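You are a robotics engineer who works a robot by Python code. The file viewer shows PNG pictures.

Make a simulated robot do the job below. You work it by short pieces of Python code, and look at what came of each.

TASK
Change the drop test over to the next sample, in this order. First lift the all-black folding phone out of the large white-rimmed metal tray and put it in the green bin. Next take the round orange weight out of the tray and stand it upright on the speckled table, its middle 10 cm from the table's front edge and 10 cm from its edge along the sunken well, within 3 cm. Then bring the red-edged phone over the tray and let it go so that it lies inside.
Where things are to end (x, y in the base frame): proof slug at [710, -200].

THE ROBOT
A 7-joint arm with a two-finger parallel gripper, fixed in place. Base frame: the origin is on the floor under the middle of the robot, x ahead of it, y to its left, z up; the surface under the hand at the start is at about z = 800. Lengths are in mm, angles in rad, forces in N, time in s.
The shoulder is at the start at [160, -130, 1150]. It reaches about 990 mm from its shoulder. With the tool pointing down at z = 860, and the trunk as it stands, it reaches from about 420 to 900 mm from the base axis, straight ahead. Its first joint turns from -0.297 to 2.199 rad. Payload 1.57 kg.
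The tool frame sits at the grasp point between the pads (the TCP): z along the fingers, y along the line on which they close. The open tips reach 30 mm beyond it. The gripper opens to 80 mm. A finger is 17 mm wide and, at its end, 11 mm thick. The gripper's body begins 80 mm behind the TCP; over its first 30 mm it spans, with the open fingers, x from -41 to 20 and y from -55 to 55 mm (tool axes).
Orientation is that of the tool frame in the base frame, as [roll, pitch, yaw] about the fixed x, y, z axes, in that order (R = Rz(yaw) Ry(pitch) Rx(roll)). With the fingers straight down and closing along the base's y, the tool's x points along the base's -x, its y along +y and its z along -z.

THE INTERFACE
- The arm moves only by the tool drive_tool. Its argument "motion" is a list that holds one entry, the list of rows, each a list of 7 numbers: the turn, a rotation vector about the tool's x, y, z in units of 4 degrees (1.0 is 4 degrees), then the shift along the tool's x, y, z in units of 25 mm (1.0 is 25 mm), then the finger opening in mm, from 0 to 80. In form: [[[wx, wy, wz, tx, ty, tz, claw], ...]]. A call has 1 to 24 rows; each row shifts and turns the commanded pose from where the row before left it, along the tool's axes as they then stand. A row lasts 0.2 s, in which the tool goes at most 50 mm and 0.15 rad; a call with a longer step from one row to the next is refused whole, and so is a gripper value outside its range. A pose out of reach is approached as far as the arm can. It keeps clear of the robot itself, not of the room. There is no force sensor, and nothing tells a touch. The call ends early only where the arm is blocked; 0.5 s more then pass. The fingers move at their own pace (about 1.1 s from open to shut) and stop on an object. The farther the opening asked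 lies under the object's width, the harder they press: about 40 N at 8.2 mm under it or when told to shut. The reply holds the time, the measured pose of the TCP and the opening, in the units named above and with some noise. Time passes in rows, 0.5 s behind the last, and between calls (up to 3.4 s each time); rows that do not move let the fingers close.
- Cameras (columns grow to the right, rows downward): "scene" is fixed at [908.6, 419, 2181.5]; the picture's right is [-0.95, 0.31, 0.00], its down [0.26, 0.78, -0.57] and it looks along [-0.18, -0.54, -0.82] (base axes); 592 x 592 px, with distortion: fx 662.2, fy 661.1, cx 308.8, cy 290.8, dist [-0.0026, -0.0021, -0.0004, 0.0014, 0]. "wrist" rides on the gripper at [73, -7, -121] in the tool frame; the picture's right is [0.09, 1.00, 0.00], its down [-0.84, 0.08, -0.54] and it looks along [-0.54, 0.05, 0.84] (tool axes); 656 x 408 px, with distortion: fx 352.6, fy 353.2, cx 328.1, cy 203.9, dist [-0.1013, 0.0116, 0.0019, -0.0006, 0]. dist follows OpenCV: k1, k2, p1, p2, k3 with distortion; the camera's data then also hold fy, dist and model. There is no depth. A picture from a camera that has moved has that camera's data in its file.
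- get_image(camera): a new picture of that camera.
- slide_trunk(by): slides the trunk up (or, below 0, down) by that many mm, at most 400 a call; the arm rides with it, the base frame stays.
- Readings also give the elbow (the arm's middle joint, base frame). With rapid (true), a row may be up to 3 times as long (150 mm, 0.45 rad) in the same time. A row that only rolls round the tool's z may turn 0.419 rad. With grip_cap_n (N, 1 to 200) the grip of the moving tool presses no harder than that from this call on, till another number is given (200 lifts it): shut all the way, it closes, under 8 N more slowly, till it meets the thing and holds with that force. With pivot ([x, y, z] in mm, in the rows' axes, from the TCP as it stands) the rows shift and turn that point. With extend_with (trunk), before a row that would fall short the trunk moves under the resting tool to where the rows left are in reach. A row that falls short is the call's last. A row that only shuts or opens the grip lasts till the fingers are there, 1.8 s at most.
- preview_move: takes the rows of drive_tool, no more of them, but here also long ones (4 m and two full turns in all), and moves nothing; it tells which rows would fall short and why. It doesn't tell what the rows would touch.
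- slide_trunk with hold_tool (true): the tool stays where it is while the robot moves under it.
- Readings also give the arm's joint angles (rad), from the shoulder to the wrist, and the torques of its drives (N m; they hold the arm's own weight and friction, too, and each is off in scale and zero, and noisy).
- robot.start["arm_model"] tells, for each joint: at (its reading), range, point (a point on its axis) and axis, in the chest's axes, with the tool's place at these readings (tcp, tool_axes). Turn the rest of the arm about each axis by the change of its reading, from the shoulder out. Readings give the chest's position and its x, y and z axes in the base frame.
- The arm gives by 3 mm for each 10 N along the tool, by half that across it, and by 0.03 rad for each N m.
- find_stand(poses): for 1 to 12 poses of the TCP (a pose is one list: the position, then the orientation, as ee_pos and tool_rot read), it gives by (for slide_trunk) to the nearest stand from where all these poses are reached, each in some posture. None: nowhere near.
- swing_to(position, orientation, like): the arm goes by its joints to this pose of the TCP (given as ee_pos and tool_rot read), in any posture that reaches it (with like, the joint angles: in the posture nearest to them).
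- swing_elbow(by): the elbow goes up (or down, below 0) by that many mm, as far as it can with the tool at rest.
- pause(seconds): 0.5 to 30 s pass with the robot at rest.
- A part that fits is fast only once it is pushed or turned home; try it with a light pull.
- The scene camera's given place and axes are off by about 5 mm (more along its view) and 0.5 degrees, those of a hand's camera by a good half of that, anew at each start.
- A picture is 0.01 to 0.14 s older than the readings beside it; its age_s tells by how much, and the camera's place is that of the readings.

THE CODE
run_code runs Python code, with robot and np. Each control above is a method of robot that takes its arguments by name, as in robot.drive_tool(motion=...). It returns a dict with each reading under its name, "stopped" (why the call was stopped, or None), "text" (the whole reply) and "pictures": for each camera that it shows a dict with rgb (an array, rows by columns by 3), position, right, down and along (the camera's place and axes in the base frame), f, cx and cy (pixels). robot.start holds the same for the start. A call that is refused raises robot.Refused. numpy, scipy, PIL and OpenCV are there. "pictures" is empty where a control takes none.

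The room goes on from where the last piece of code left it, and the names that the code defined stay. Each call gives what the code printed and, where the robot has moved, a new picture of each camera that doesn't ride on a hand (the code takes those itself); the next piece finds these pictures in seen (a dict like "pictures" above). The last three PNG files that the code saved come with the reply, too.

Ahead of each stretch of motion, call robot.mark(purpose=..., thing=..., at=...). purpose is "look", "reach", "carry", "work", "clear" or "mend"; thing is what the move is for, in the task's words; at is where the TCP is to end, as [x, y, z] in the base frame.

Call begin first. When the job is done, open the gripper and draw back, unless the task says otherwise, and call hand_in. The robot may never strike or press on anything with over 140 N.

Request:
begin()

```text
The code runs in /workdir/runs/start0.
t: 0.0
ee_pos: [709.4, -35.0, 1119.5]
tool_rot: [-3.141, -0.001, 3.141]
grip_width: 79.8
joint angles: [-0.229, 0.497, -0.08, 1.587, 0.044, 1.059, 0.136]
joint torques: [-0.55, -30.52, 0.17, -7.99, 0.2, -0.06, -0.12]
elbow: [382.9, -82.1, 1484.6]
trunk travel left (down, up): [-725.0, 65.0]
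chest position: [160.7, -0.5, 1150.5]
chest axes: [[1.0, 0.0002, -0.0006], [-0.0002, 1.0, -0.0003], [0.0006, 0.0003, 1.0]]
at 0 s; pictures: scene
```

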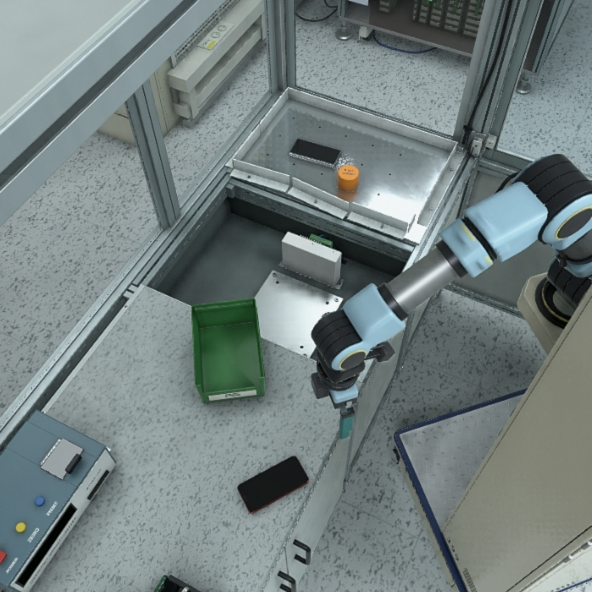

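```python
import numpy as np, cv2, json
from PIL import Image
print({k:(v if k!='pictures' else list(v.keys())) for k,v in robot.start.items()})
s=robot.get_image(camera='scene')
w=robot.get_image(camera='wrist')
print(s.keys())
for r in (s,w):
    for k,p in r['pictures'].items():
        print(k,{a:b for a,b in p.items() if a!='rgb'})
S=s['pictures']['scene'];W=w['pictures']['wrist']
Image.fromarray(S['rgb']).resize((1184,1184),Image.LANCZOS).save('s.png')
Image.fromarray(W['rgb']).resize((1312,816),Image.LANCZOS).save('w.png')
```

```text
{'stopped': None, 'text': 't: 0.0\nee_pos: [709.4, -35.0, 1119.5]\ntool_rot: [-3.141, -0.001, 3.141]\ngrip_width: 79.8\njoint angles: [-0.229, 0.497, -0.08, 1.587, 0.044, 1.059, 0.136]\njoint torques: [-0.55, -30.52, 0.17, -7.99, 0.2, -0.06, -0.12]\nelbow: [382.9, -82.1, 1484.6]\ntrunk travel left (down, up): [-725.0, 65.0]\nchest position: [160.7, -0.5, 1150.5]\nchest axes: [[1.0, 0.0002, -0.0006], [-0.0002, 1.0, -0.0003], [0.0006, 0.0003, 1.0]]', 't': 0.0, 'ee_pos': [709.4, -35.0, 1119.5], 'tool_rot': [-3.141, -0.001, 3.141], 'grip_width': 79.8, 'joint angles': [-0.229, 0.497, -0.08, 1.587, 0.044, 1.059, 0.136], 'joint torques': [-0.55, -30.52, 0.17, -7.99, 0.2, -0.06, -0.12], 'elbow': [382.9, -82.1, 1484.6], 'trunk travel left (down, up)': [-725.0, 65.0], 'chest position': [160.7, -0.5, 1150.5], 'chest axes': [[1.0, 0.0002, -0.0006], [-0.0002, 1.0, -0.0003], [0.0006, 0.0003, 1.0]], 'pictures': ['scene', 'wrist'], 'arm_model': {'at': [-0.22794, 0.49777, -0.08029, 1.5865, 0.04363, 1.05907, 0.13596], 'range': [[-0.2618, 2.16421], [-0.31416, 2.70526], [-2.56563, 2.56563], [0.03491, 2.56563], [-2.86234, 2.86234], [-2.00713, 2.00713], [-3.00197, 3.00197]], 'point': [[-0.6, -130.3, -99.6], [-0.6, -130.3, 0.4], [55.5, -117.3, 106.7], [220.5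, -82.3, 335.9], [338.0, -64.5, 314.0], [547.9, -35.8, 195.2], [547.9, -35.8, 125.2]], 'axis': [[0.0006, 0.0003, -1.0], [-0.2259, 0.9742, 0.0002], [0.4647, 0.1076, 0.8789], [-0.1565, 0.9869, -0.0381], [0.8642, 0.1181, -0.4892], [-0.1355, 0.9908, -0.0001], [0.0007, 0.0, -1.0]], 'slides': [False, False, False, False, False, False, False], 'tcp': [548.0, -35.8, -29.8], 'tool_axes': [[-1.0, 0.0001, -0.0007], [0.0001, 1.0, 0.0], [0.0007, 0.0, -1.0]]}}
dict_keys(['stopped', 'text', 'taken', 'pictures'])
scene {'position': array([ 908.6,  419. , 2181.5]), 'right': array([-0.9505,  0.3108,  0.    ]), 'down': array([ 0.256 ,  0.7826, -0.5675]), 'along': array([-0.1764, -0.5394, -0.8234]), 'f': 662.2, 'cx': 308.8, 'cy': 290.8, 'fy': 661.1, 'dist': array([-0.0026, -0.0021, -0.0004,  0.0014,  0.    ]), 'model': 'radial', 'age_s': 0.038}
wrist {'position': array([ 636.2,  -42.6, 1239.1]), 'right': array([-0.0921,  0.9957, -0.0013]), 'down': array([0.8385, 0.0783, 0.5393]), 'along': array([ 0.537 ,  0.0484, -0.8422]), 'f': 352.6, 'cx': 328.1, 'cy': 203.9, 'fy': 353.2, 'dist': array([-0.1013,  0.0116,  0.0019, -0.0006,  0.    ]), 'model': 'radial', 'age_s': 0.018}
at 0 s; pictures: s.png, w.png
```

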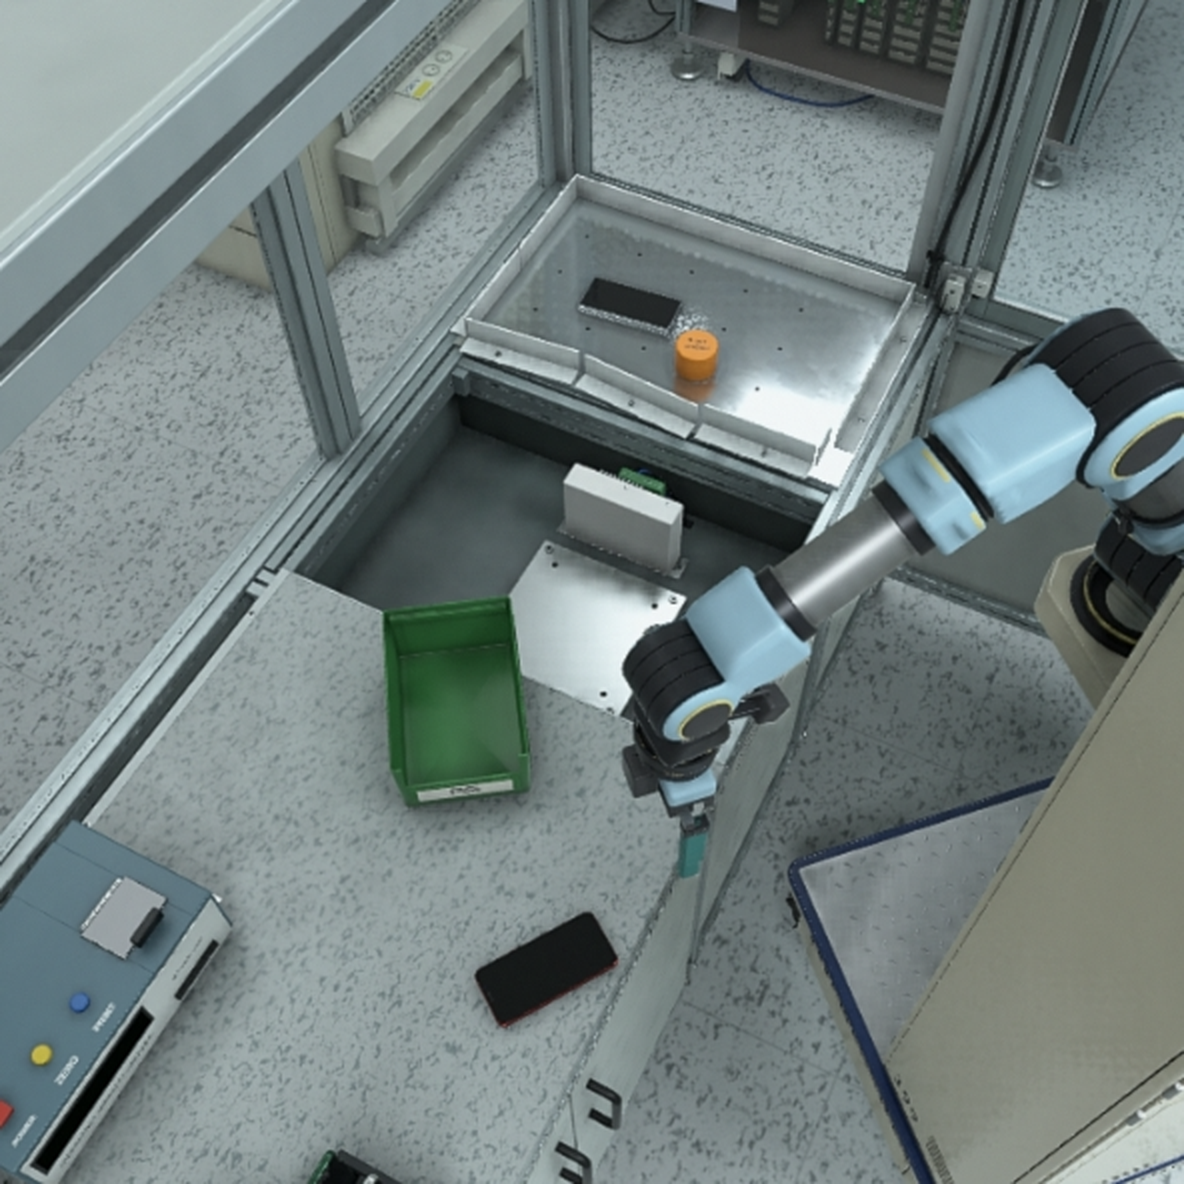

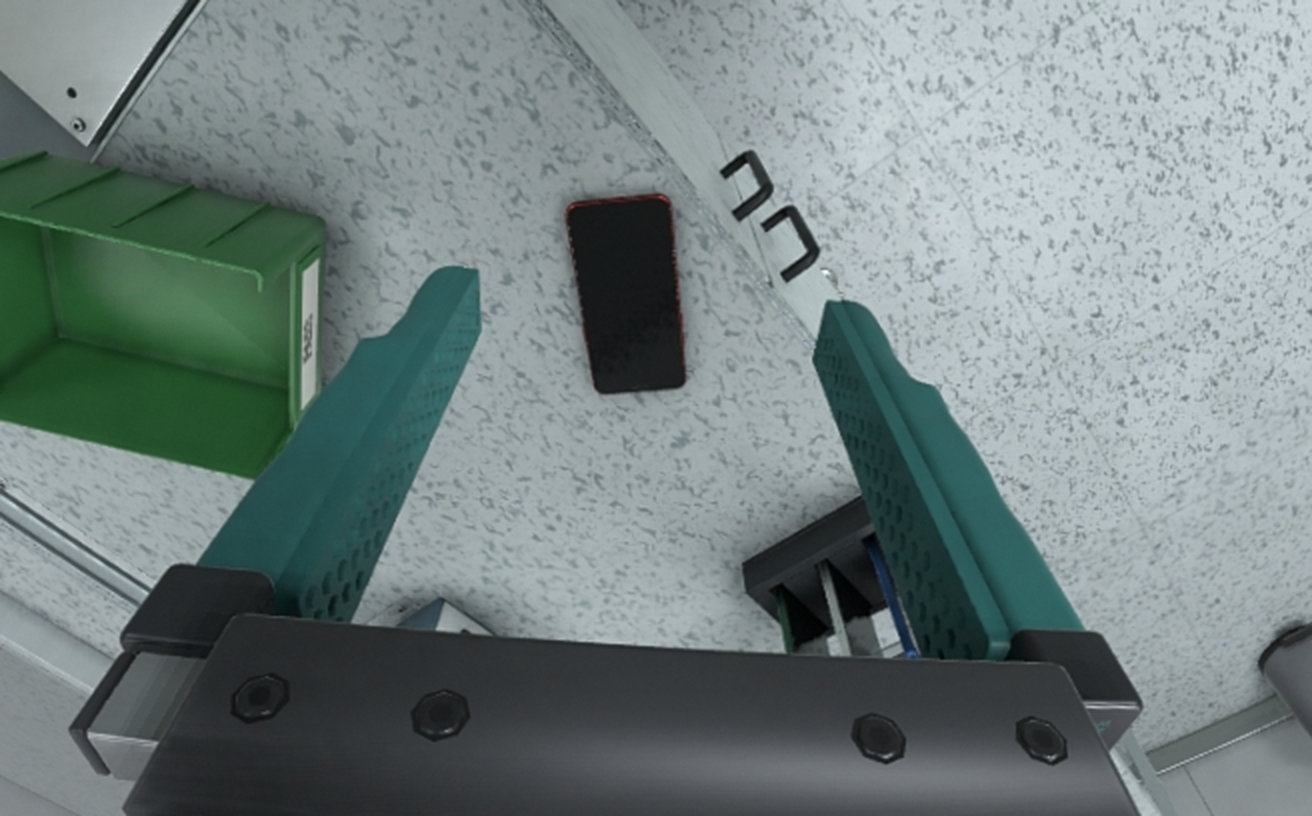

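```python
from scipy.spatial.transform import Rotation as Rot
np.set_printoptions(precision=1,suppress=True,linewidth=150)
def K(c): return np.array([[c['f'],0,c['cx']],[0,c['fy'],c['cy']],[0,0,1.]])
def ray(c,u,v):
    p=cv2.undistortPointsIter(np.array([[[u,v]]],float),K(c),np.array(c['dist'],float),None,None,(3,100,1e-9))[0,0]
    d=p[0]*np.array(c['right'])+p[1]*np.array(c['down'])+np.array(c['along'])
    return d/np.linalg.norm(d)
def bp(c,u,v,z):
    d=ray(c,u,v);o=np.array(c['position']);return o+d*(z-o[2])/d[2]
def proj(c,P):
    P=np.atleast_2d(np.array(P,float))
    R=np.array([c['right'],c['down'],c['along']])
    q=(P-np.array(c['position']))@R.T
    return cv2.projectPoints(q,np.zeros(3),np.zeros(3),K(c),np.array(c['dist'],float))[0][:,0]
def tri(obs):
    A=np.zeros((3,3));b=np.zeros(3)
    for c,u,v in obs:
        d=ray(c,u,v);M=np.eye(3)-np.outer(d,d);A+=M;b+=M@np.array(c['position'])
    P=np.linalg.solve(A,b)
    return P,[round(float(np.linalg.norm(np.cross(P-c['position'],ray(c,u,v)))),1) for c,u,v in obs]
def crop(c,x0,y0,x1,y1,k,name,gain=1.0,gamma=1.0,step=10):
    im=c['rgb'][y0:y1,x0:x1]
    im=np.clip(255*(im/255.*gain)**gamma,0,255).astype(np.uint8)
    im=cv2.resize(im,None,fx=k,fy=k,interpolation=cv2.INTER_CUBIC).copy()
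    for x in range((x0//step+1)*step,x1,step):
        X=int((x-x0+0.5)*k);cv2.line(im,(X,0),(X,8),(255,255,0),1);cv2.putText(im,str(x),(X-12,20),0,0.35,(255,255,0),1)
    for y in range((y0//step+1)*step,y1,step):
        Y=int((y-y0+0.5)*k);cv2.line(im,(0,Y),(8,Y),(255,255,0),1);cv2.putText(im,str(y),(10,Y+4),0,0.35,(255,255,0),1)
    Image.fromarray(im).save(name)
def h(u): return (u+0.5)/2-0.5
S0,W0=S,W
for n,(a,b) in dict(r1=((591,910),(669,192)),r2=((619,963),(566,203)),r3=((502,1028),(596,395)),r4=((473,973),(688,388))).items():
    print(n,bp(S,h(a[0]),h(a[1]),808),bp(W,h(b[0]),h(b[1]),808))
for n,a in dict(tabcorner=(283,570),tab2=(522,677),tab3=(622,716),front1=(660,900),front2=(560,1105),back=(85,822),b1=(405,806),b2=(528,793)).items():
    print(n,bp(S,h(a[0]),h(a[1]),800))
for n,a in dict(t1=(578,175),t2=(915,285),t3=(838,455),t4=(465,318),ph=(632,303),slug=(697,345)).items():
    print(n,bp(S,h(a[0]),h(a[1]),800),bp(S,h(a[0]),h(a[1]),850))
crop(S,220,70,480,270,5,'a.png')
crop(S,170,270,370,430,6,'b.png')
```

```text
r1 [775.6 -81.9 808. ] [753.9 -24.8 808. ]
r2 [765.1 -17.5 808. ] [766.4 -87.4 808. ]
r3 [899.9   9.6 808. ] [903.8 -62.2 808. ]
r4 [913.7 -54.7 808. ] [891.9   2.8 808. ]
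tabcorner [1013.4 -636.7  800. ]
tab2 [ 766.3 -389.6  800. ]
tab3 [ 668.2 -301.2  800. ]
front1 [700.2 -72.3 800. ]
front2 [865.   98.3 800. ]
back [1286.9 -360.   800. ]
b1 [ 938.8 -267.3  800. ]
b2 [ 801.6 -239.5  800. ]
t1 [  426.6 -1263.1   800. ] [  444.1 -1202.2   850. ]
t2 [  21.9 -862.4  800. ] [  54. -816.  850.]
t3 [ 264.1 -592.6  800. ] [ 287.4 -556.   850. ]
t4 [  679.9 -1004.7   800. ] [ 688.1 -953.2  850. ]
ph [ 436.7 -958.   800. ] [ 453.8 -908.1  850. ]
slug [ 374.8 -846.8  800. ] [ 394.1 -800.9  850. ]
at 0 s; pictures: a.png, b.png
```

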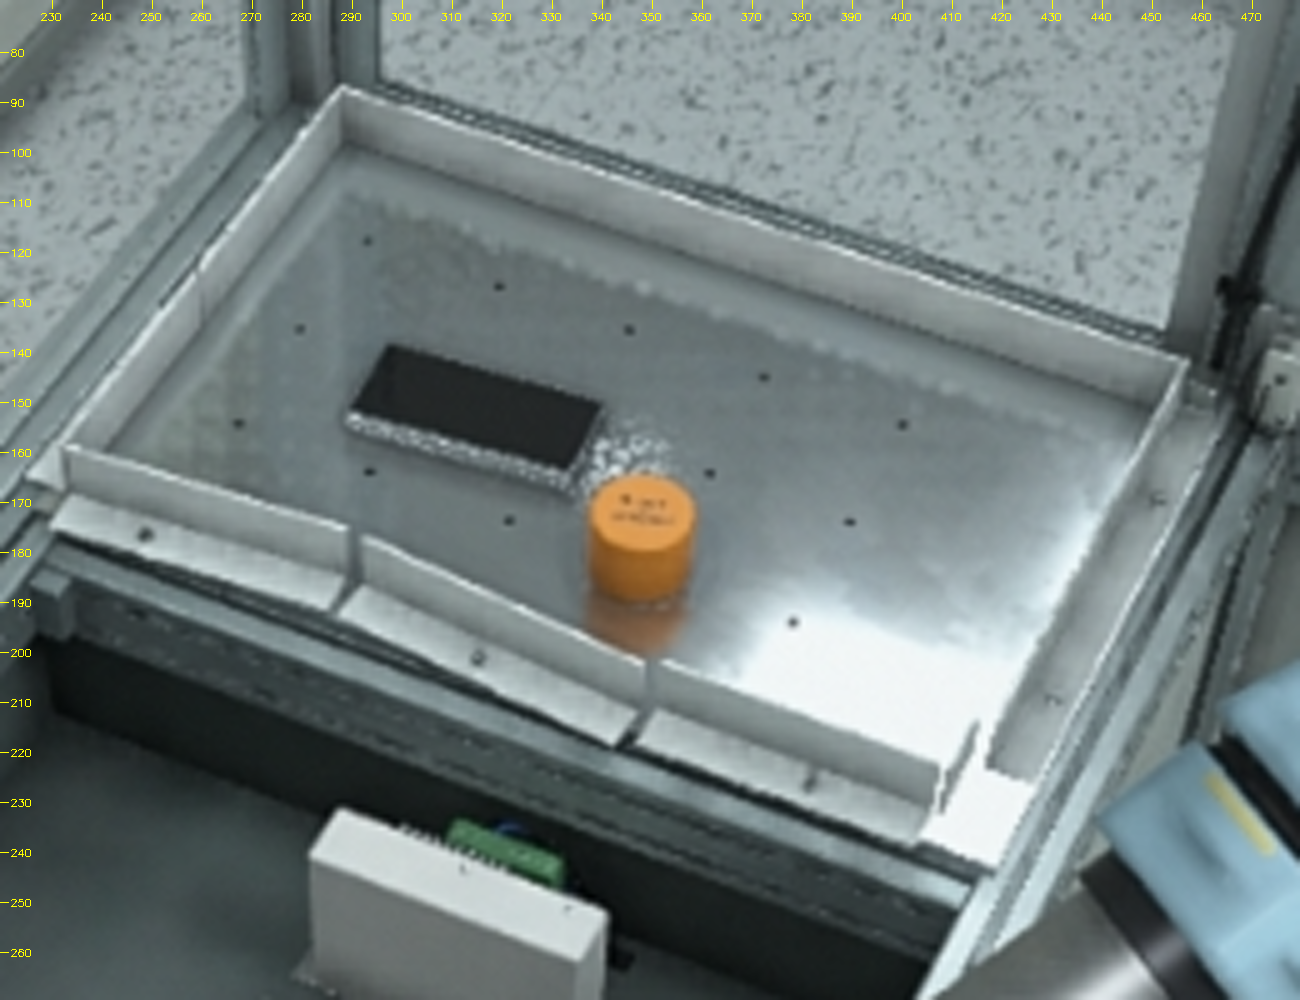

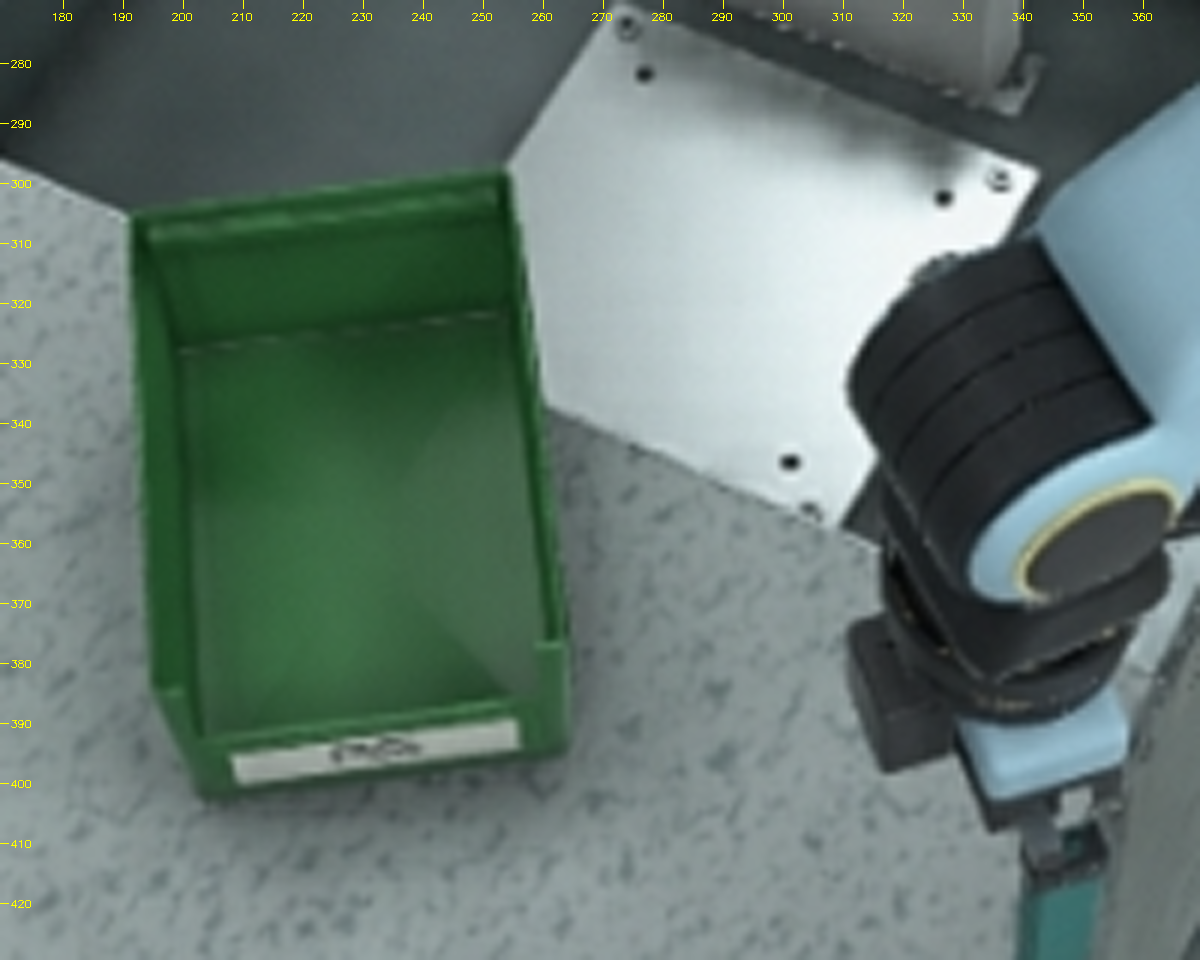

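```python
crop(S,280,125,370,205,13,'a.png',gamma=0.8,step=5)
crop(S,290,270,420,450,6,'b.png',gamma=0.6)
for z in (790,815,840,865):
    Q=np.array([bp(S,u,v,z) for u,v in [(297.5,138.5),(340,150),(333,164),(290,151)]])
    L=(Q[0]-Q[1]+Q[3]-Q[2])/2;Wd=(Q[3]-Q[0]+Q[2]-Q[1])/2
    print(z,Q.mean(0),np.linalg.norm(L),np.degrees(np.arctan2(L[1],L[0])),np.linalg.norm(Wd),np.degrees(np.arctan2(Wd[1],Wd[0])))
holes=[(293,117.7),(319.4,126.7),(345.5,135.5),(372.4,145),(400,154.4),(279.7,135.3),(361.6,164.1),(389.7,173.9),(267.5,154.2),(293.6,163.8),(321.4,173.6),(378.2,193.9)]
H=np.array([bp(S,u,v,800) for u,v in holes]);print(H,np.linalg.norm(np.diff(H,axis=0),axis=1))
AM=robot.start['arm_model']
def fk(q,chest=np.array([160.7,-0.5,1150.5])):
    R=np.eye(3);t=np.zeros(3);pts=[];axs=[]
    for i in range(7):
        a=np.array(AM['axis'][i]);a=a/np.linalg.norm(a);p=np.array(AM['point'][i])
        pts.append(R@p+t+chest);axs.append(R@a)
        Ri=Rot.from_rotvec(a*(q[i]-AM['at'][i])).as_matrix()
        t=R@(p-Ri@p)+t;R=R@Ri
    return R@np.array(AM['tcp'])+t+chest,R@np.array(AM['tool_axes']).T,np.array(pts),np.array(axs)
print(fk(robot.start['joint angles'])[:3])
print(robot.preview_move(motion=[[[0,0,2,1,0,0,80],[0,0,2,1,0,0,80]]]))
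```

```text
790 [ 434.8 -970.6  790. ] 137.73866239853194 -40.37314774026467 60.466299500428775 50.561102139234805
815 [ 443.3 -945.6  815. ] 135.26401880531367 -40.373147740264635 59.379948449397126 50.56110213923497
840 [ 451.8 -920.6  840. ] 132.78937521209534 -40.37314774026468 58.29359739836525 50.56110213923488
865 [ 460.3 -895.7  865. ] 130.31473161887703 -40.37314774026465 57.207246347333474 50.56110213923485
[[  456.9 -1120.    800. ]
 [  392.3 -1055.8   800. ]
 [  329.9  -994.3   800. ]
 [  267.6  -930.5   800. ]
 [  204.6  -867.9   800. ]
 [  518.6 -1057.1   800. ]
 [  326.5  -865.7   800. ]
 [  263.5  -803.3   800. ]
 [  576.1  -990.6   800. ]
 [  514.7  -928.6   800. ]
 [  450.2  -865.8   800. ]
 [  323.6  -740.9   800. ]] [ 91.   87.7  89.2  88.7 366.6 271.2  88.6 364.4  87.3  90.  177.8]
(array([ 708.4,  -35.5, 1121. ]), array([[-1., -0.,  0.],
       [-0.,  1.,  0.],
       [-0.,  0., -1.]]), array([[ 160.1, -130.8, 1050.9],
       [ 160.1, -130.8, 1150.9],
       [ 216.1, -117.8, 1257.2],
       [ 380.9,  -82.6, 1486.6],
       [ 498.4,  -64.7, 1464.7],
       [ 708.3,  -35.7, 1346. ],
       [ 708.3,  -35.6, 1276. ]]))
{'stopped': None, 'text': 'every row is in reach', 'every row is in reach': '', 'pictures': {}}
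at 0 s; pictures: scene, a.png, b.png
```

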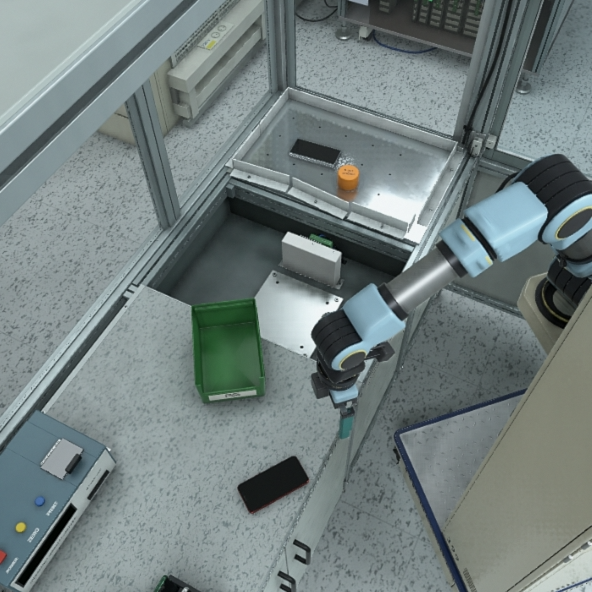

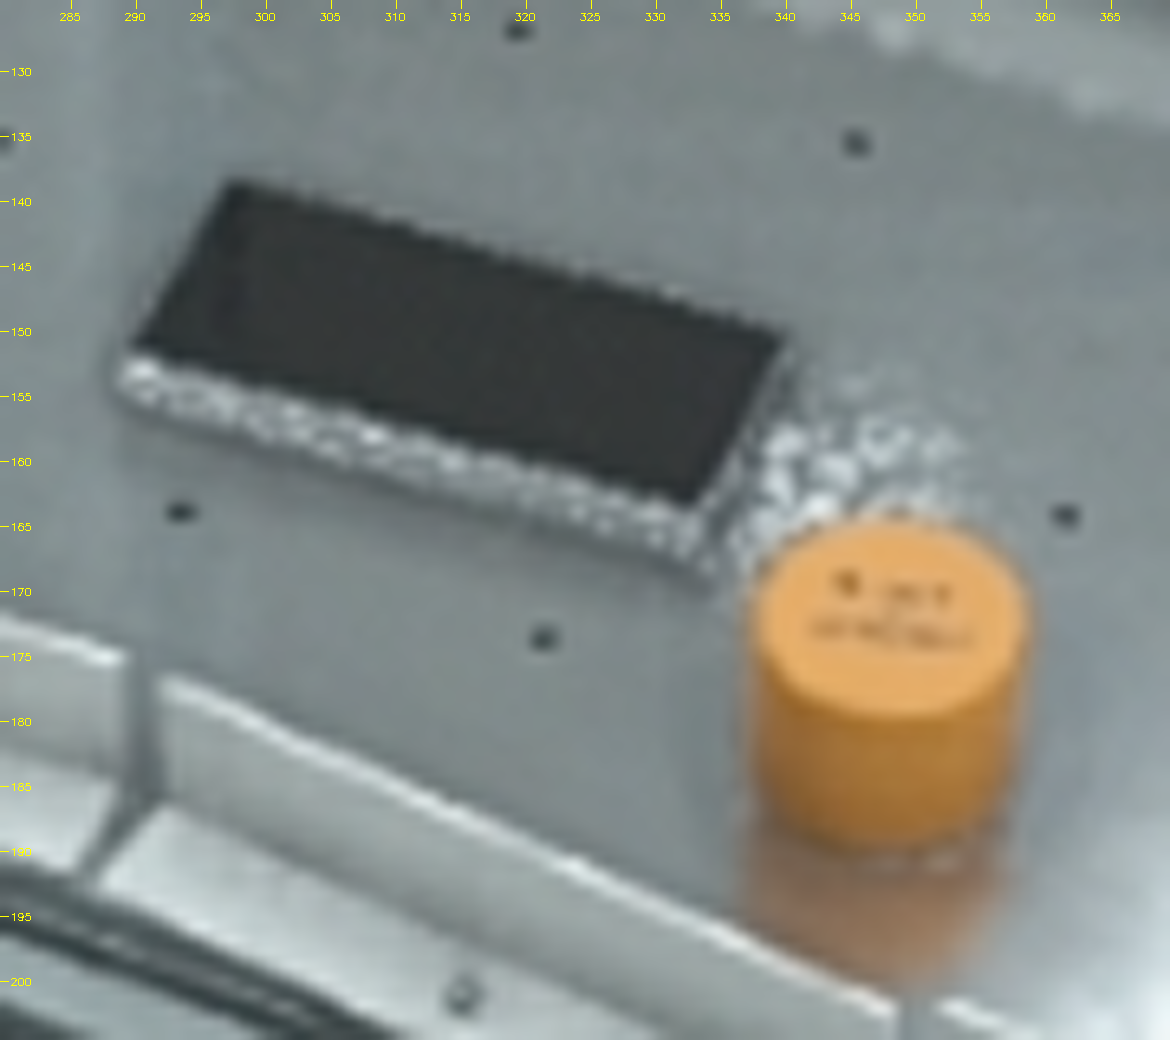

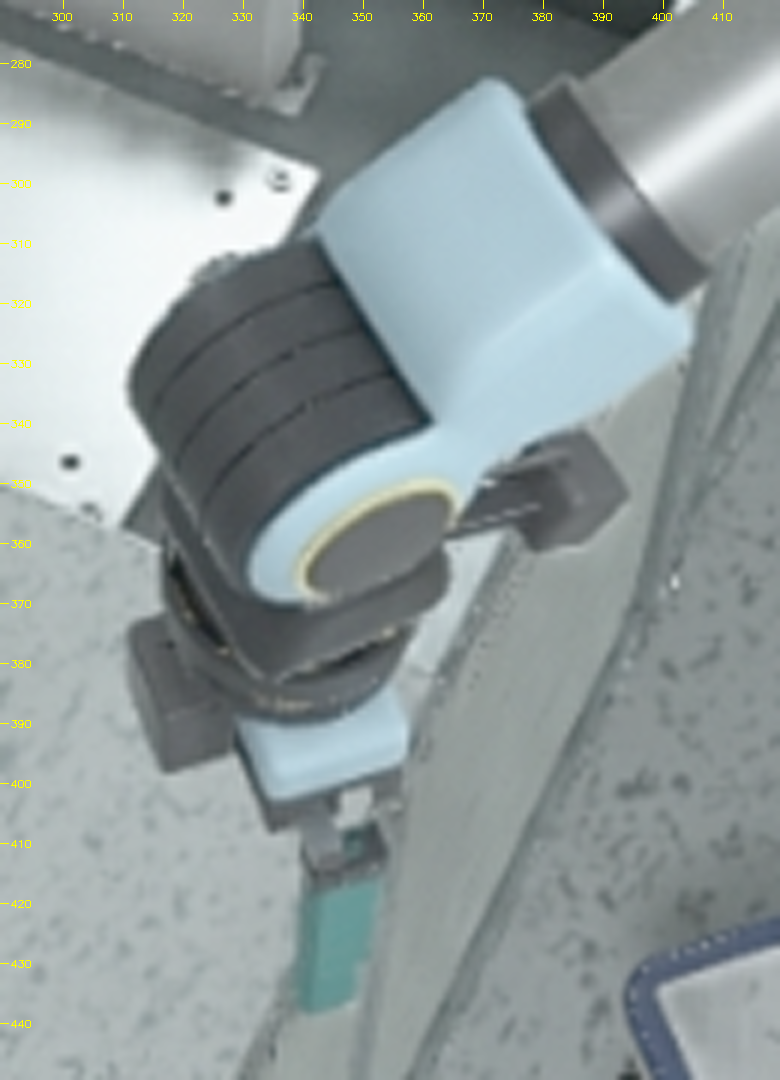

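```python
from scipy.interpolate import CubicSpline,PchipInterpolator
from scipy.spatial.transform import RotationSpline
from scipy.optimize import least_squares
def RT(a,t):
    a=np.radians(a);t=np.radians(t)
    z=np.array([np.sin(t)*np.cos(a),np.sin(t)*np.sin(a),-np.cos(t)]);y=np.array([-np.sin(a),np.cos(a),0])
    return np.array([np.cross(y,z),y,z]).T
def rpy(R): return Rot.from_matrix(R).as_euler('xyz')
def pose(r): return np.array(r['ee_pos'],float),Rot.from_euler('xyz',r['tool_rot']).as_matrix()
last=robot.start
cmd=[np.array([709.0,-35.2,1120.0]),RT(0,0),80.]
def plan(wps,vmax=44,wmax=0.125,start=None,ramp_in=2.0,ramp_out=3.0):
    # wps: list of (p,R,grip); smooth path from the commanded pose
    st=start or cmd
    P=np.array([st[0]]+[np.array(w[0],float) for w in wps]);Rs=Rot.from_matrix(np.array([st[1]]+[w[1] for w in wps]));G=np.array([st[2]]+[w[2] for w in wps],float)
    d=np.maximum(np.linalg.norm(np.diff(P,axis=0),axis=1)/vmax,(Rs[:-1].inv()*Rs[1:]).magnitude()/wmax)
    u=np.r_[0,np.cumsum(np.maximum(d,1e-3))]
    fp=PchipInterpolator(u,P);rv=(Rs[0].inv()*Rs).as_rotvec();fr=PchipInterpolator(u,rv)
    uu=np.linspace(0,u[-1],800);pp=fp(uu);rr=Rs[0]*Rot.from_rotvec(fr(uu))
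    ds=np.maximum(np.linalg.norm(np.diff(pp,axis=0),axis=1)/vmax,(rr[:-1].inv()*rr[1:]).magnitude()/wmax)+1e-9
    s=np.r_[0,np.cumsum(ds)]
    n=max(2,int(np.ceil(s[-1]+(ramp_in+ramp_out)/2)))
    tt=np.linspace(0,n,n*50+1);v=np.minimum(1,np.minimum(tt/ramp_in,(n-tt)/ramp_out));c=np.cumsum(v);c=(c-c[0])/(c[-1]-c[0])*s[-1]
    uk=np.interp(c[50::50],s,uu)
    return [(fp(k),(Rs[0]*Rot.from_rotvec(fr(k))).as_matrix(),float(np.interp(k,u,G))) for k in uk]
def torows(path,start=None):
    p,R=(start or cmd)[:2];rows=[]
    for q,Q,g in path:
        rows.append([float(x) for x in np.r_[np.degrees(Rot.from_matrix(R.T@Q).as_rotvec())/4,R.T@(q-p)/25,g]]);p,R=q,Q
    return rows
def report(r):
    global last
    last=r;p,R=pose(r)
    print('t',r['t'],'stopped',r['stopped'],'p',p,'err',p-cmd[0],'roterr deg',np.degrees(Rot.from_matrix(R@cmd[1].T).as_rotvec()),'grip',r['grip_width'])
    print(' q',r['joint angles'],'tau',r['joint torques'],'elbow',r['elbow'],'chest',r['chest position'])
def go(path,**kw):
    for i in range(0,len(path),24):
        part=path[i:i+24]
        r=robot.drive_tool(motion=[torows(part)],**kw)
        cmd[:]=list(part[-1]);report(r)
        if r['stopped']: print(r['text']);break
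    return r
def prev(path,start=None):
    rows=torows(path,start);print(len(rows),'rows:',robot.preview_move(motion=[rows[:24]])['text'])
def wpic(name='w.png'):
    c=robot.get_image(camera='wrist')['pictures']['wrist']
    Image.fromarray(c['rgb']).resize((1312,816),Image.LANCZOS).save(name);return c
def ik(p,R,q0,chest=np.array([160.7,-0.5,1150.5])):
    lo,hi=np.array(AM['range']).T
    def f(q):
        a,B,_,_=fk(q,chest);return np.r_[a-p,200*Rot.from_matrix(B@R.T).as_rotvec(),0.5*(q-q0)]
    o=least_squares(f,np.clip(q0,lo+1e-3,hi-1e-3),bounds=(lo,hi));return o.x,np.linalg.norm(o.fun[:6])
for t in (25,30,35,40,45):
    R=RT(-40.4,t);C=np.array([438,-940,808.]);p=C-22*R[:,2]
    q,e=ik(p,R,np.array([1.2,1.3,0,.6,0,.5,0]))
    print(t,p,np.round(q,2).tolist(),round(e,1),robot.find_stand(poses=[list(map(float,np.r_[p,rpy(R)]))])['text'])
print('slug base',bp(S,347.7,182,800),'top',[bp(S,348,172,z) for z in (840,850)], np.linalg.norm(bp(S,337.5,172,845)-bp(S,358.7,172,845)))
path1=plan([((640,-400,1095),RT(-22,6),80),((400,-715,1010),RT(-40.4,18),80)])
prev(path1)
```

```text
25 [ 430.9 -934.   827.9] [1.33, 1.63, 0.22, 0.21, 0.06, 0.92, -0.7] 9.1 by: None
30 [ 429.6 -932.9  827.1] [1.36, 1.6, 0.26, 0.31, 0.1, 0.83, -0.77] 0.0 by: None
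35 [ 428.4 -931.8  826. ] [1.45, 1.51, 0.41, 0.58, 0.03, 0.61, -0.83] 0.0 by: None
40 [ 427.2 -930.8  824.9] [1.53, 1.5, 0.55, 0.71, -0.04, 0.47, -0.89] 0.0 by: None
45 [ 426.2 -929.9  823.6] [1.61, 1.52, 0.7, 0.8, -0.13, 0.36, -0.93] 0.0 by: -100.0
slug base [ 389.5 -810.9  800. ] top [array([ 390.6, -811.2,  840. ]), array([ 394.4, -802.1,  850. ])] 59.27636138796705
21 rows: every row is in reach
at 0 s; pictures: scene
```

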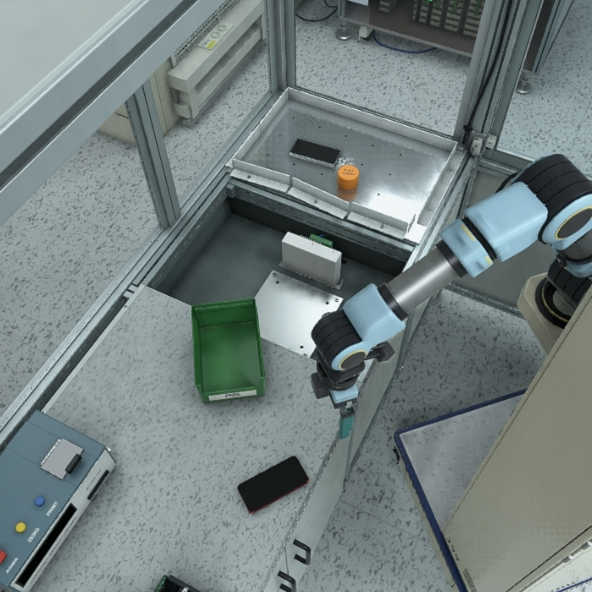

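```python
path1=plan([((640,-400,1100),RT(-22,7),80),((410,-715,1035),RT(-40.4,20),80)])
robot.mark(purpose='reach',thing='all-black folding phone',at=[410,-715,1035])
go(path1)
W1=wpic()
print({a:b for a,b in W1.items() if a!='rgb'})
```

```text
t 5.3 stopped None p [ 410.  -714.7 1035.4] err [0.  0.3 0.4] roterr deg [-0.1  0.1  0.2] grip 79.8
 q [1.192, 0.637, -0.047, 1.646, 0.367, 0.585, -0.805] tau [-0.51, -33.27, 0.09, -7.31, 0.26, -0.28, -0.15] elbow [256.5, -382.8, 1450.0] chest [160.6, -1.2, 1150.2]
{'position': array([ 321.2, -649.9, 1124.1]), 'right': array([ 0.6,  0.8, -0. ]), 'down': array([ 0.5, -0.3,  0.8]), 'along': array([ 0.6, -0.5, -0.6]), 'f': 352.6, 'cx': 328.1, 'cy': 203.9, 'fy': 353.2, 'dist': array([-0.1,  0. ,  0. , -0. ,  0. ]), 'model': 'radial', 'age_s': 0.043}
at 5 s; pictures: scene, w.png
```

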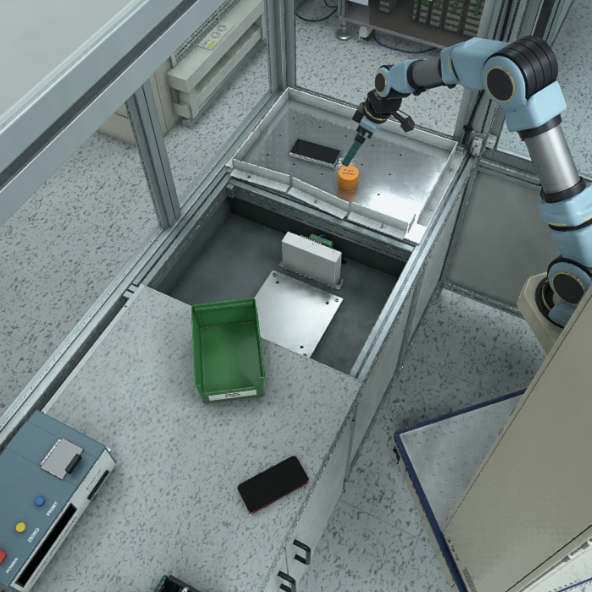

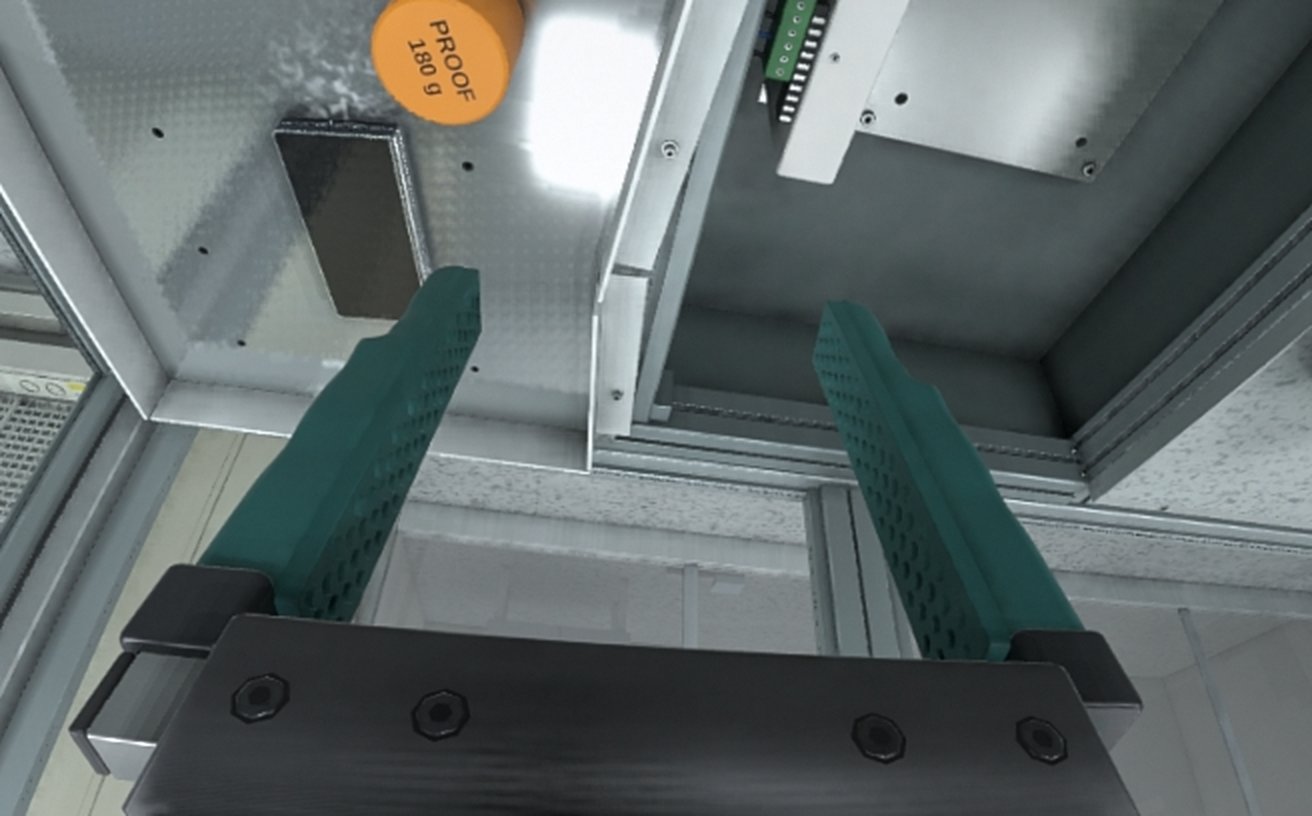

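```python
S1=seen['scene'];r1=last
Sa=dict(S1);Sa['rgb']=np.mean([robot.get_image(camera='scene')['pictures']['scene']['rgb'].astype(float) for _ in range(6)],0).astype(np.uint8)
def dark(c,u,v,r=3):
    g=c['rgb'].astype(float).mean(2)
    for _ in range(3):
        x,y=int(round(u)),int(round(v));p=g[y-r:y+r+1,x-r:x+r+1];bg=np.median(np.r_[p[0],p[-1],p[:,0],p[:,-1]])
        w=np.clip(bg-p-0.25*(bg-p.min()),0,None);Y,X=np.mgrid[y-r:y+r+1,x-r:x+r+1];u,v=(w*X).sum()/w.sum(),(w*Y).sum()/w.sum()
    return u,v
cor={'h1':[(Sa,293,117.7),(W1,h(241),h(343))],'h2':[(Sa,319.4,126.7),(W1,h(203),h(250))],'h3':[(Sa,345.5,135.5),(W1,h(157),h(132))],
'h4':[(Sa,321.4,173.6),(W1,h(467),h(166))],'h5':[(Sa,267.5,154.2),(W1,h(474),h(369))],'p1':[(Sa,277,281.7),(W1,h(901),h(98))],'p2':[(Sa,301.3,346.5),(W0,h(71),h(92))]}
for k in cor:
    cor[k]=[(c,*dark(c,u,v,3 if c is Sa else 4)) for c,u,v in cor[k]]
cor['s1']=[(Sa,315.2,201.1),(W1,h(669.5),h(149))];cor['s2']=[(Sa,248.8,176.4),(W1,h(617),h(395))]
cor['c1']=[(Sa,288.3,86.8),(W1,h(149),h(419))];cor['c2']=[(Sa,232.6,159),(W1,h(589),h(470))]
for k in cor: print(k,tri(cor[k]))
crop(W1,110,0,290,180,6,'a.png',gamma=0.8)
crop(W0,265,80,365,210,8,'b.png',gamma=0.8)
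crop(Sa,225,445,320,525,11,'c.png',gamma=0.8,step=5)
```

```text
h1 (array([  447.2, -1152.5,   770.9]), [0.2, 0.2])
h2 (array([  380.5, -1090. ,   767.3]), [0.1, 0.1])
h3 (array([  315. , -1030.3,   762.6]), [1.4, 1.4])
h4 (array([ 442.1, -884.8,  776.1]), [2.3, 2.3])
h5 (array([  570.9, -1015. ,   774.9]), [0.7, 0.7])
p1 (array([ 647.6, -669.4,  606.5]), [2.9, 2.9])
p2 (array([ 696.4, -270.9,  942.9]), [12.4, 12.4])
s1 (array([ 495.6, -779.6,  785.1]), [3.0, 3.0])
s2 (array([ 649.5, -934. ,  784.4]), [1.0, 1.0])
c1 (array([  433.4, -1244.5,   817.3]), [0.1, 0.1])
c2 (array([ 682.1, -984.8,  817.9]), [0.1, 0.1])
at 5 s; pictures: a.png, b.png, c.png
```

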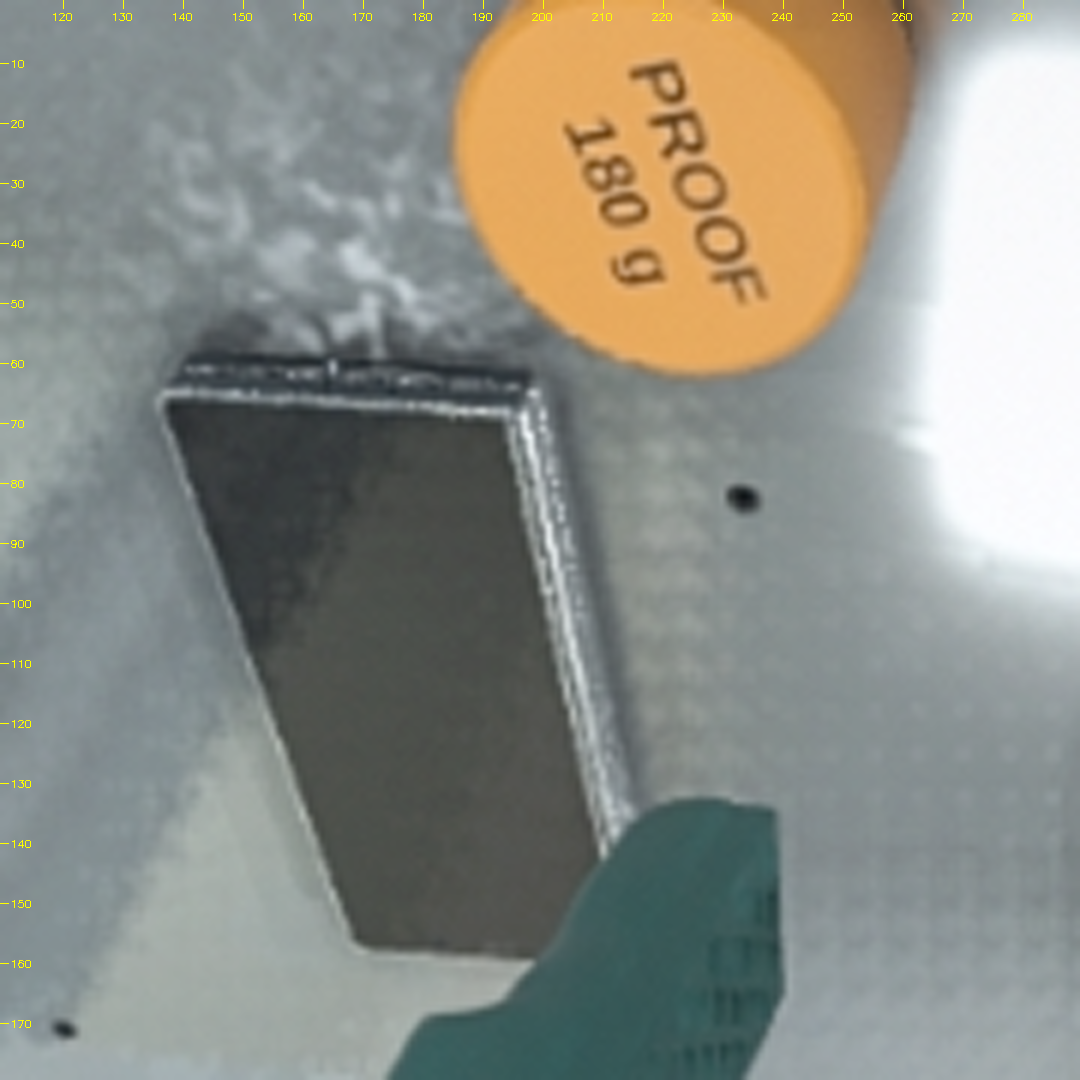

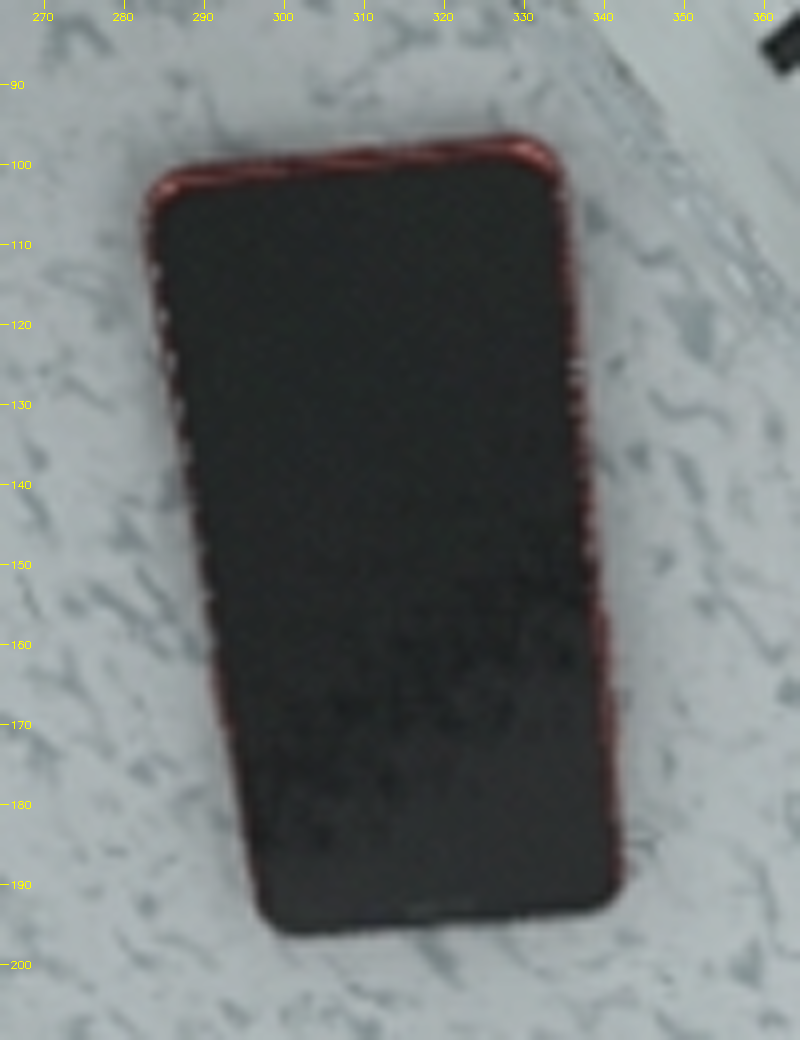

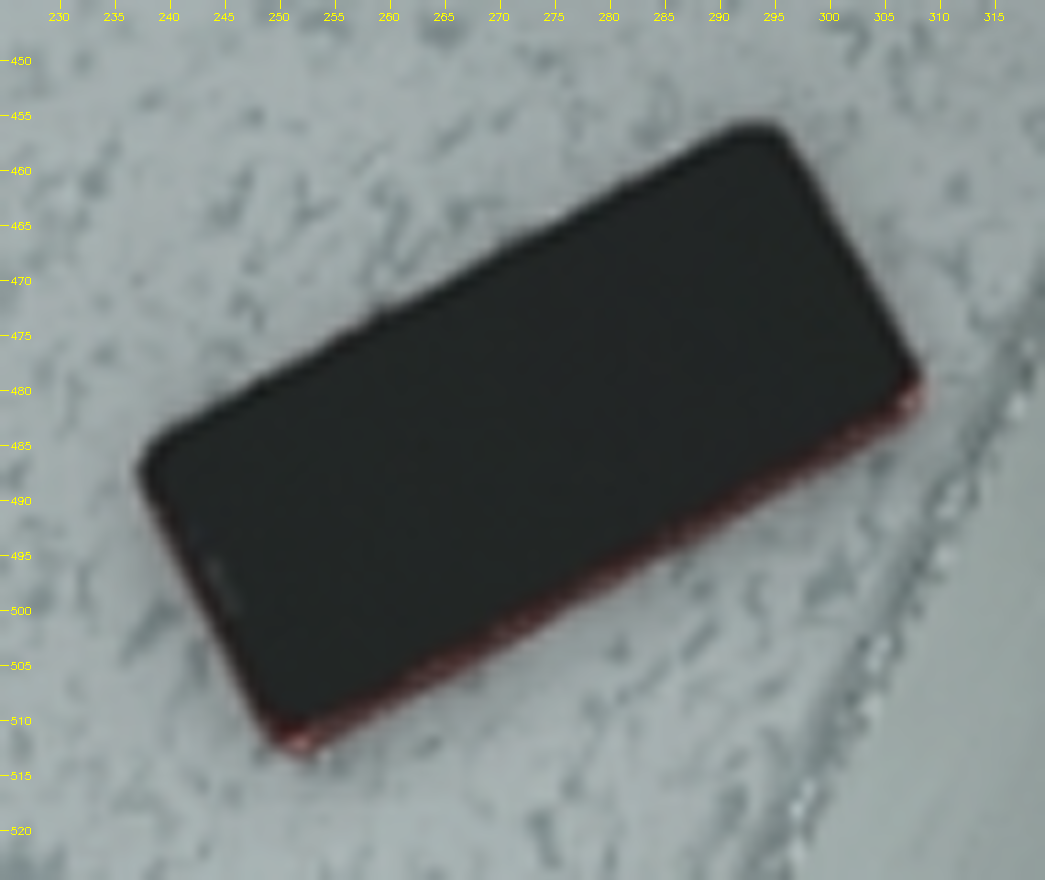

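```python
del cor['p2']
cor['p3']=[(W1,*dark(W1,h(1081),h(142),4)),(W0,*dark(W0,h(71),h(92),4))]
print(tri(cor['p3']))
def toolcam(c,r):
    p,R=pose(r);d=dict(c);d['position']=R.T@(c['position']-p)
    for k in('right','down','along'):d[k]=R.T@c[k]
    return d
WT=toolcam(W1,r1);np.set_printoptions(precision=3)
print([WT[k] for k in('position','right','down','along')]);W0T=toolcam(W0,robot.start);print([W0T[k] for k in('position','right','down','along')]);np.set_printoptions(precision=1)
crop(W0,180,115,260,215,10,'a.png');crop(W0,390,130,470,230,10,'b.png')
for u,v in [(478,269),(480,330),(828,301),(813,358)]: print(bp(WT,h(u),h(v),30))
# ortho views of the table from scene and W0
def ortho(c,x0,x1,y0,y1,z,k=1.0):
    X,Y=np.meshgrid(np.arange(x0,x1,1/k),np.arange(y1,y0,-1/k))
    uv=proj(c,np.c_[X.ravel(),Y.ravel(),np.full(X.size,z)]).reshape(*X.shape,2).astype(np.float32)
    return cv2.remap(c['rgb'],uv[...,0],uv[...,1],cv2.INTER_CUBIC)
A=ortho(Sa,580,1150,-400,200,800);B=ortho(W0,580,1150,-400,200,800)
Image.fromarray(np.hstack([A,B])).save('c.png')
```

```text
(array([ 752.4, -554.1,  614. ]), [1.2, 1.2])
[array([  72.83 ,   -8.133, -120.755]), array([ 0.093,  0.996, -0.001]), array([-0.836,  0.078, -0.543]), array([-0.54 ,  0.051,  0.84 ])]
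[array([  73.315,   -7.714, -119.522]), array([0.093, 0.996, 0.001]), array([-0.838,  0.078, -0.54 ]), array([-0.538,  0.049,  0.842])]
[  9.7 -43.   30. ]
[ -5.9 -43.1  30. ]
[ 9.3 38.2 30. ]
[-6.  37.8 30. ]
at 5 s; pictures: a.png, b.png, c.png
```

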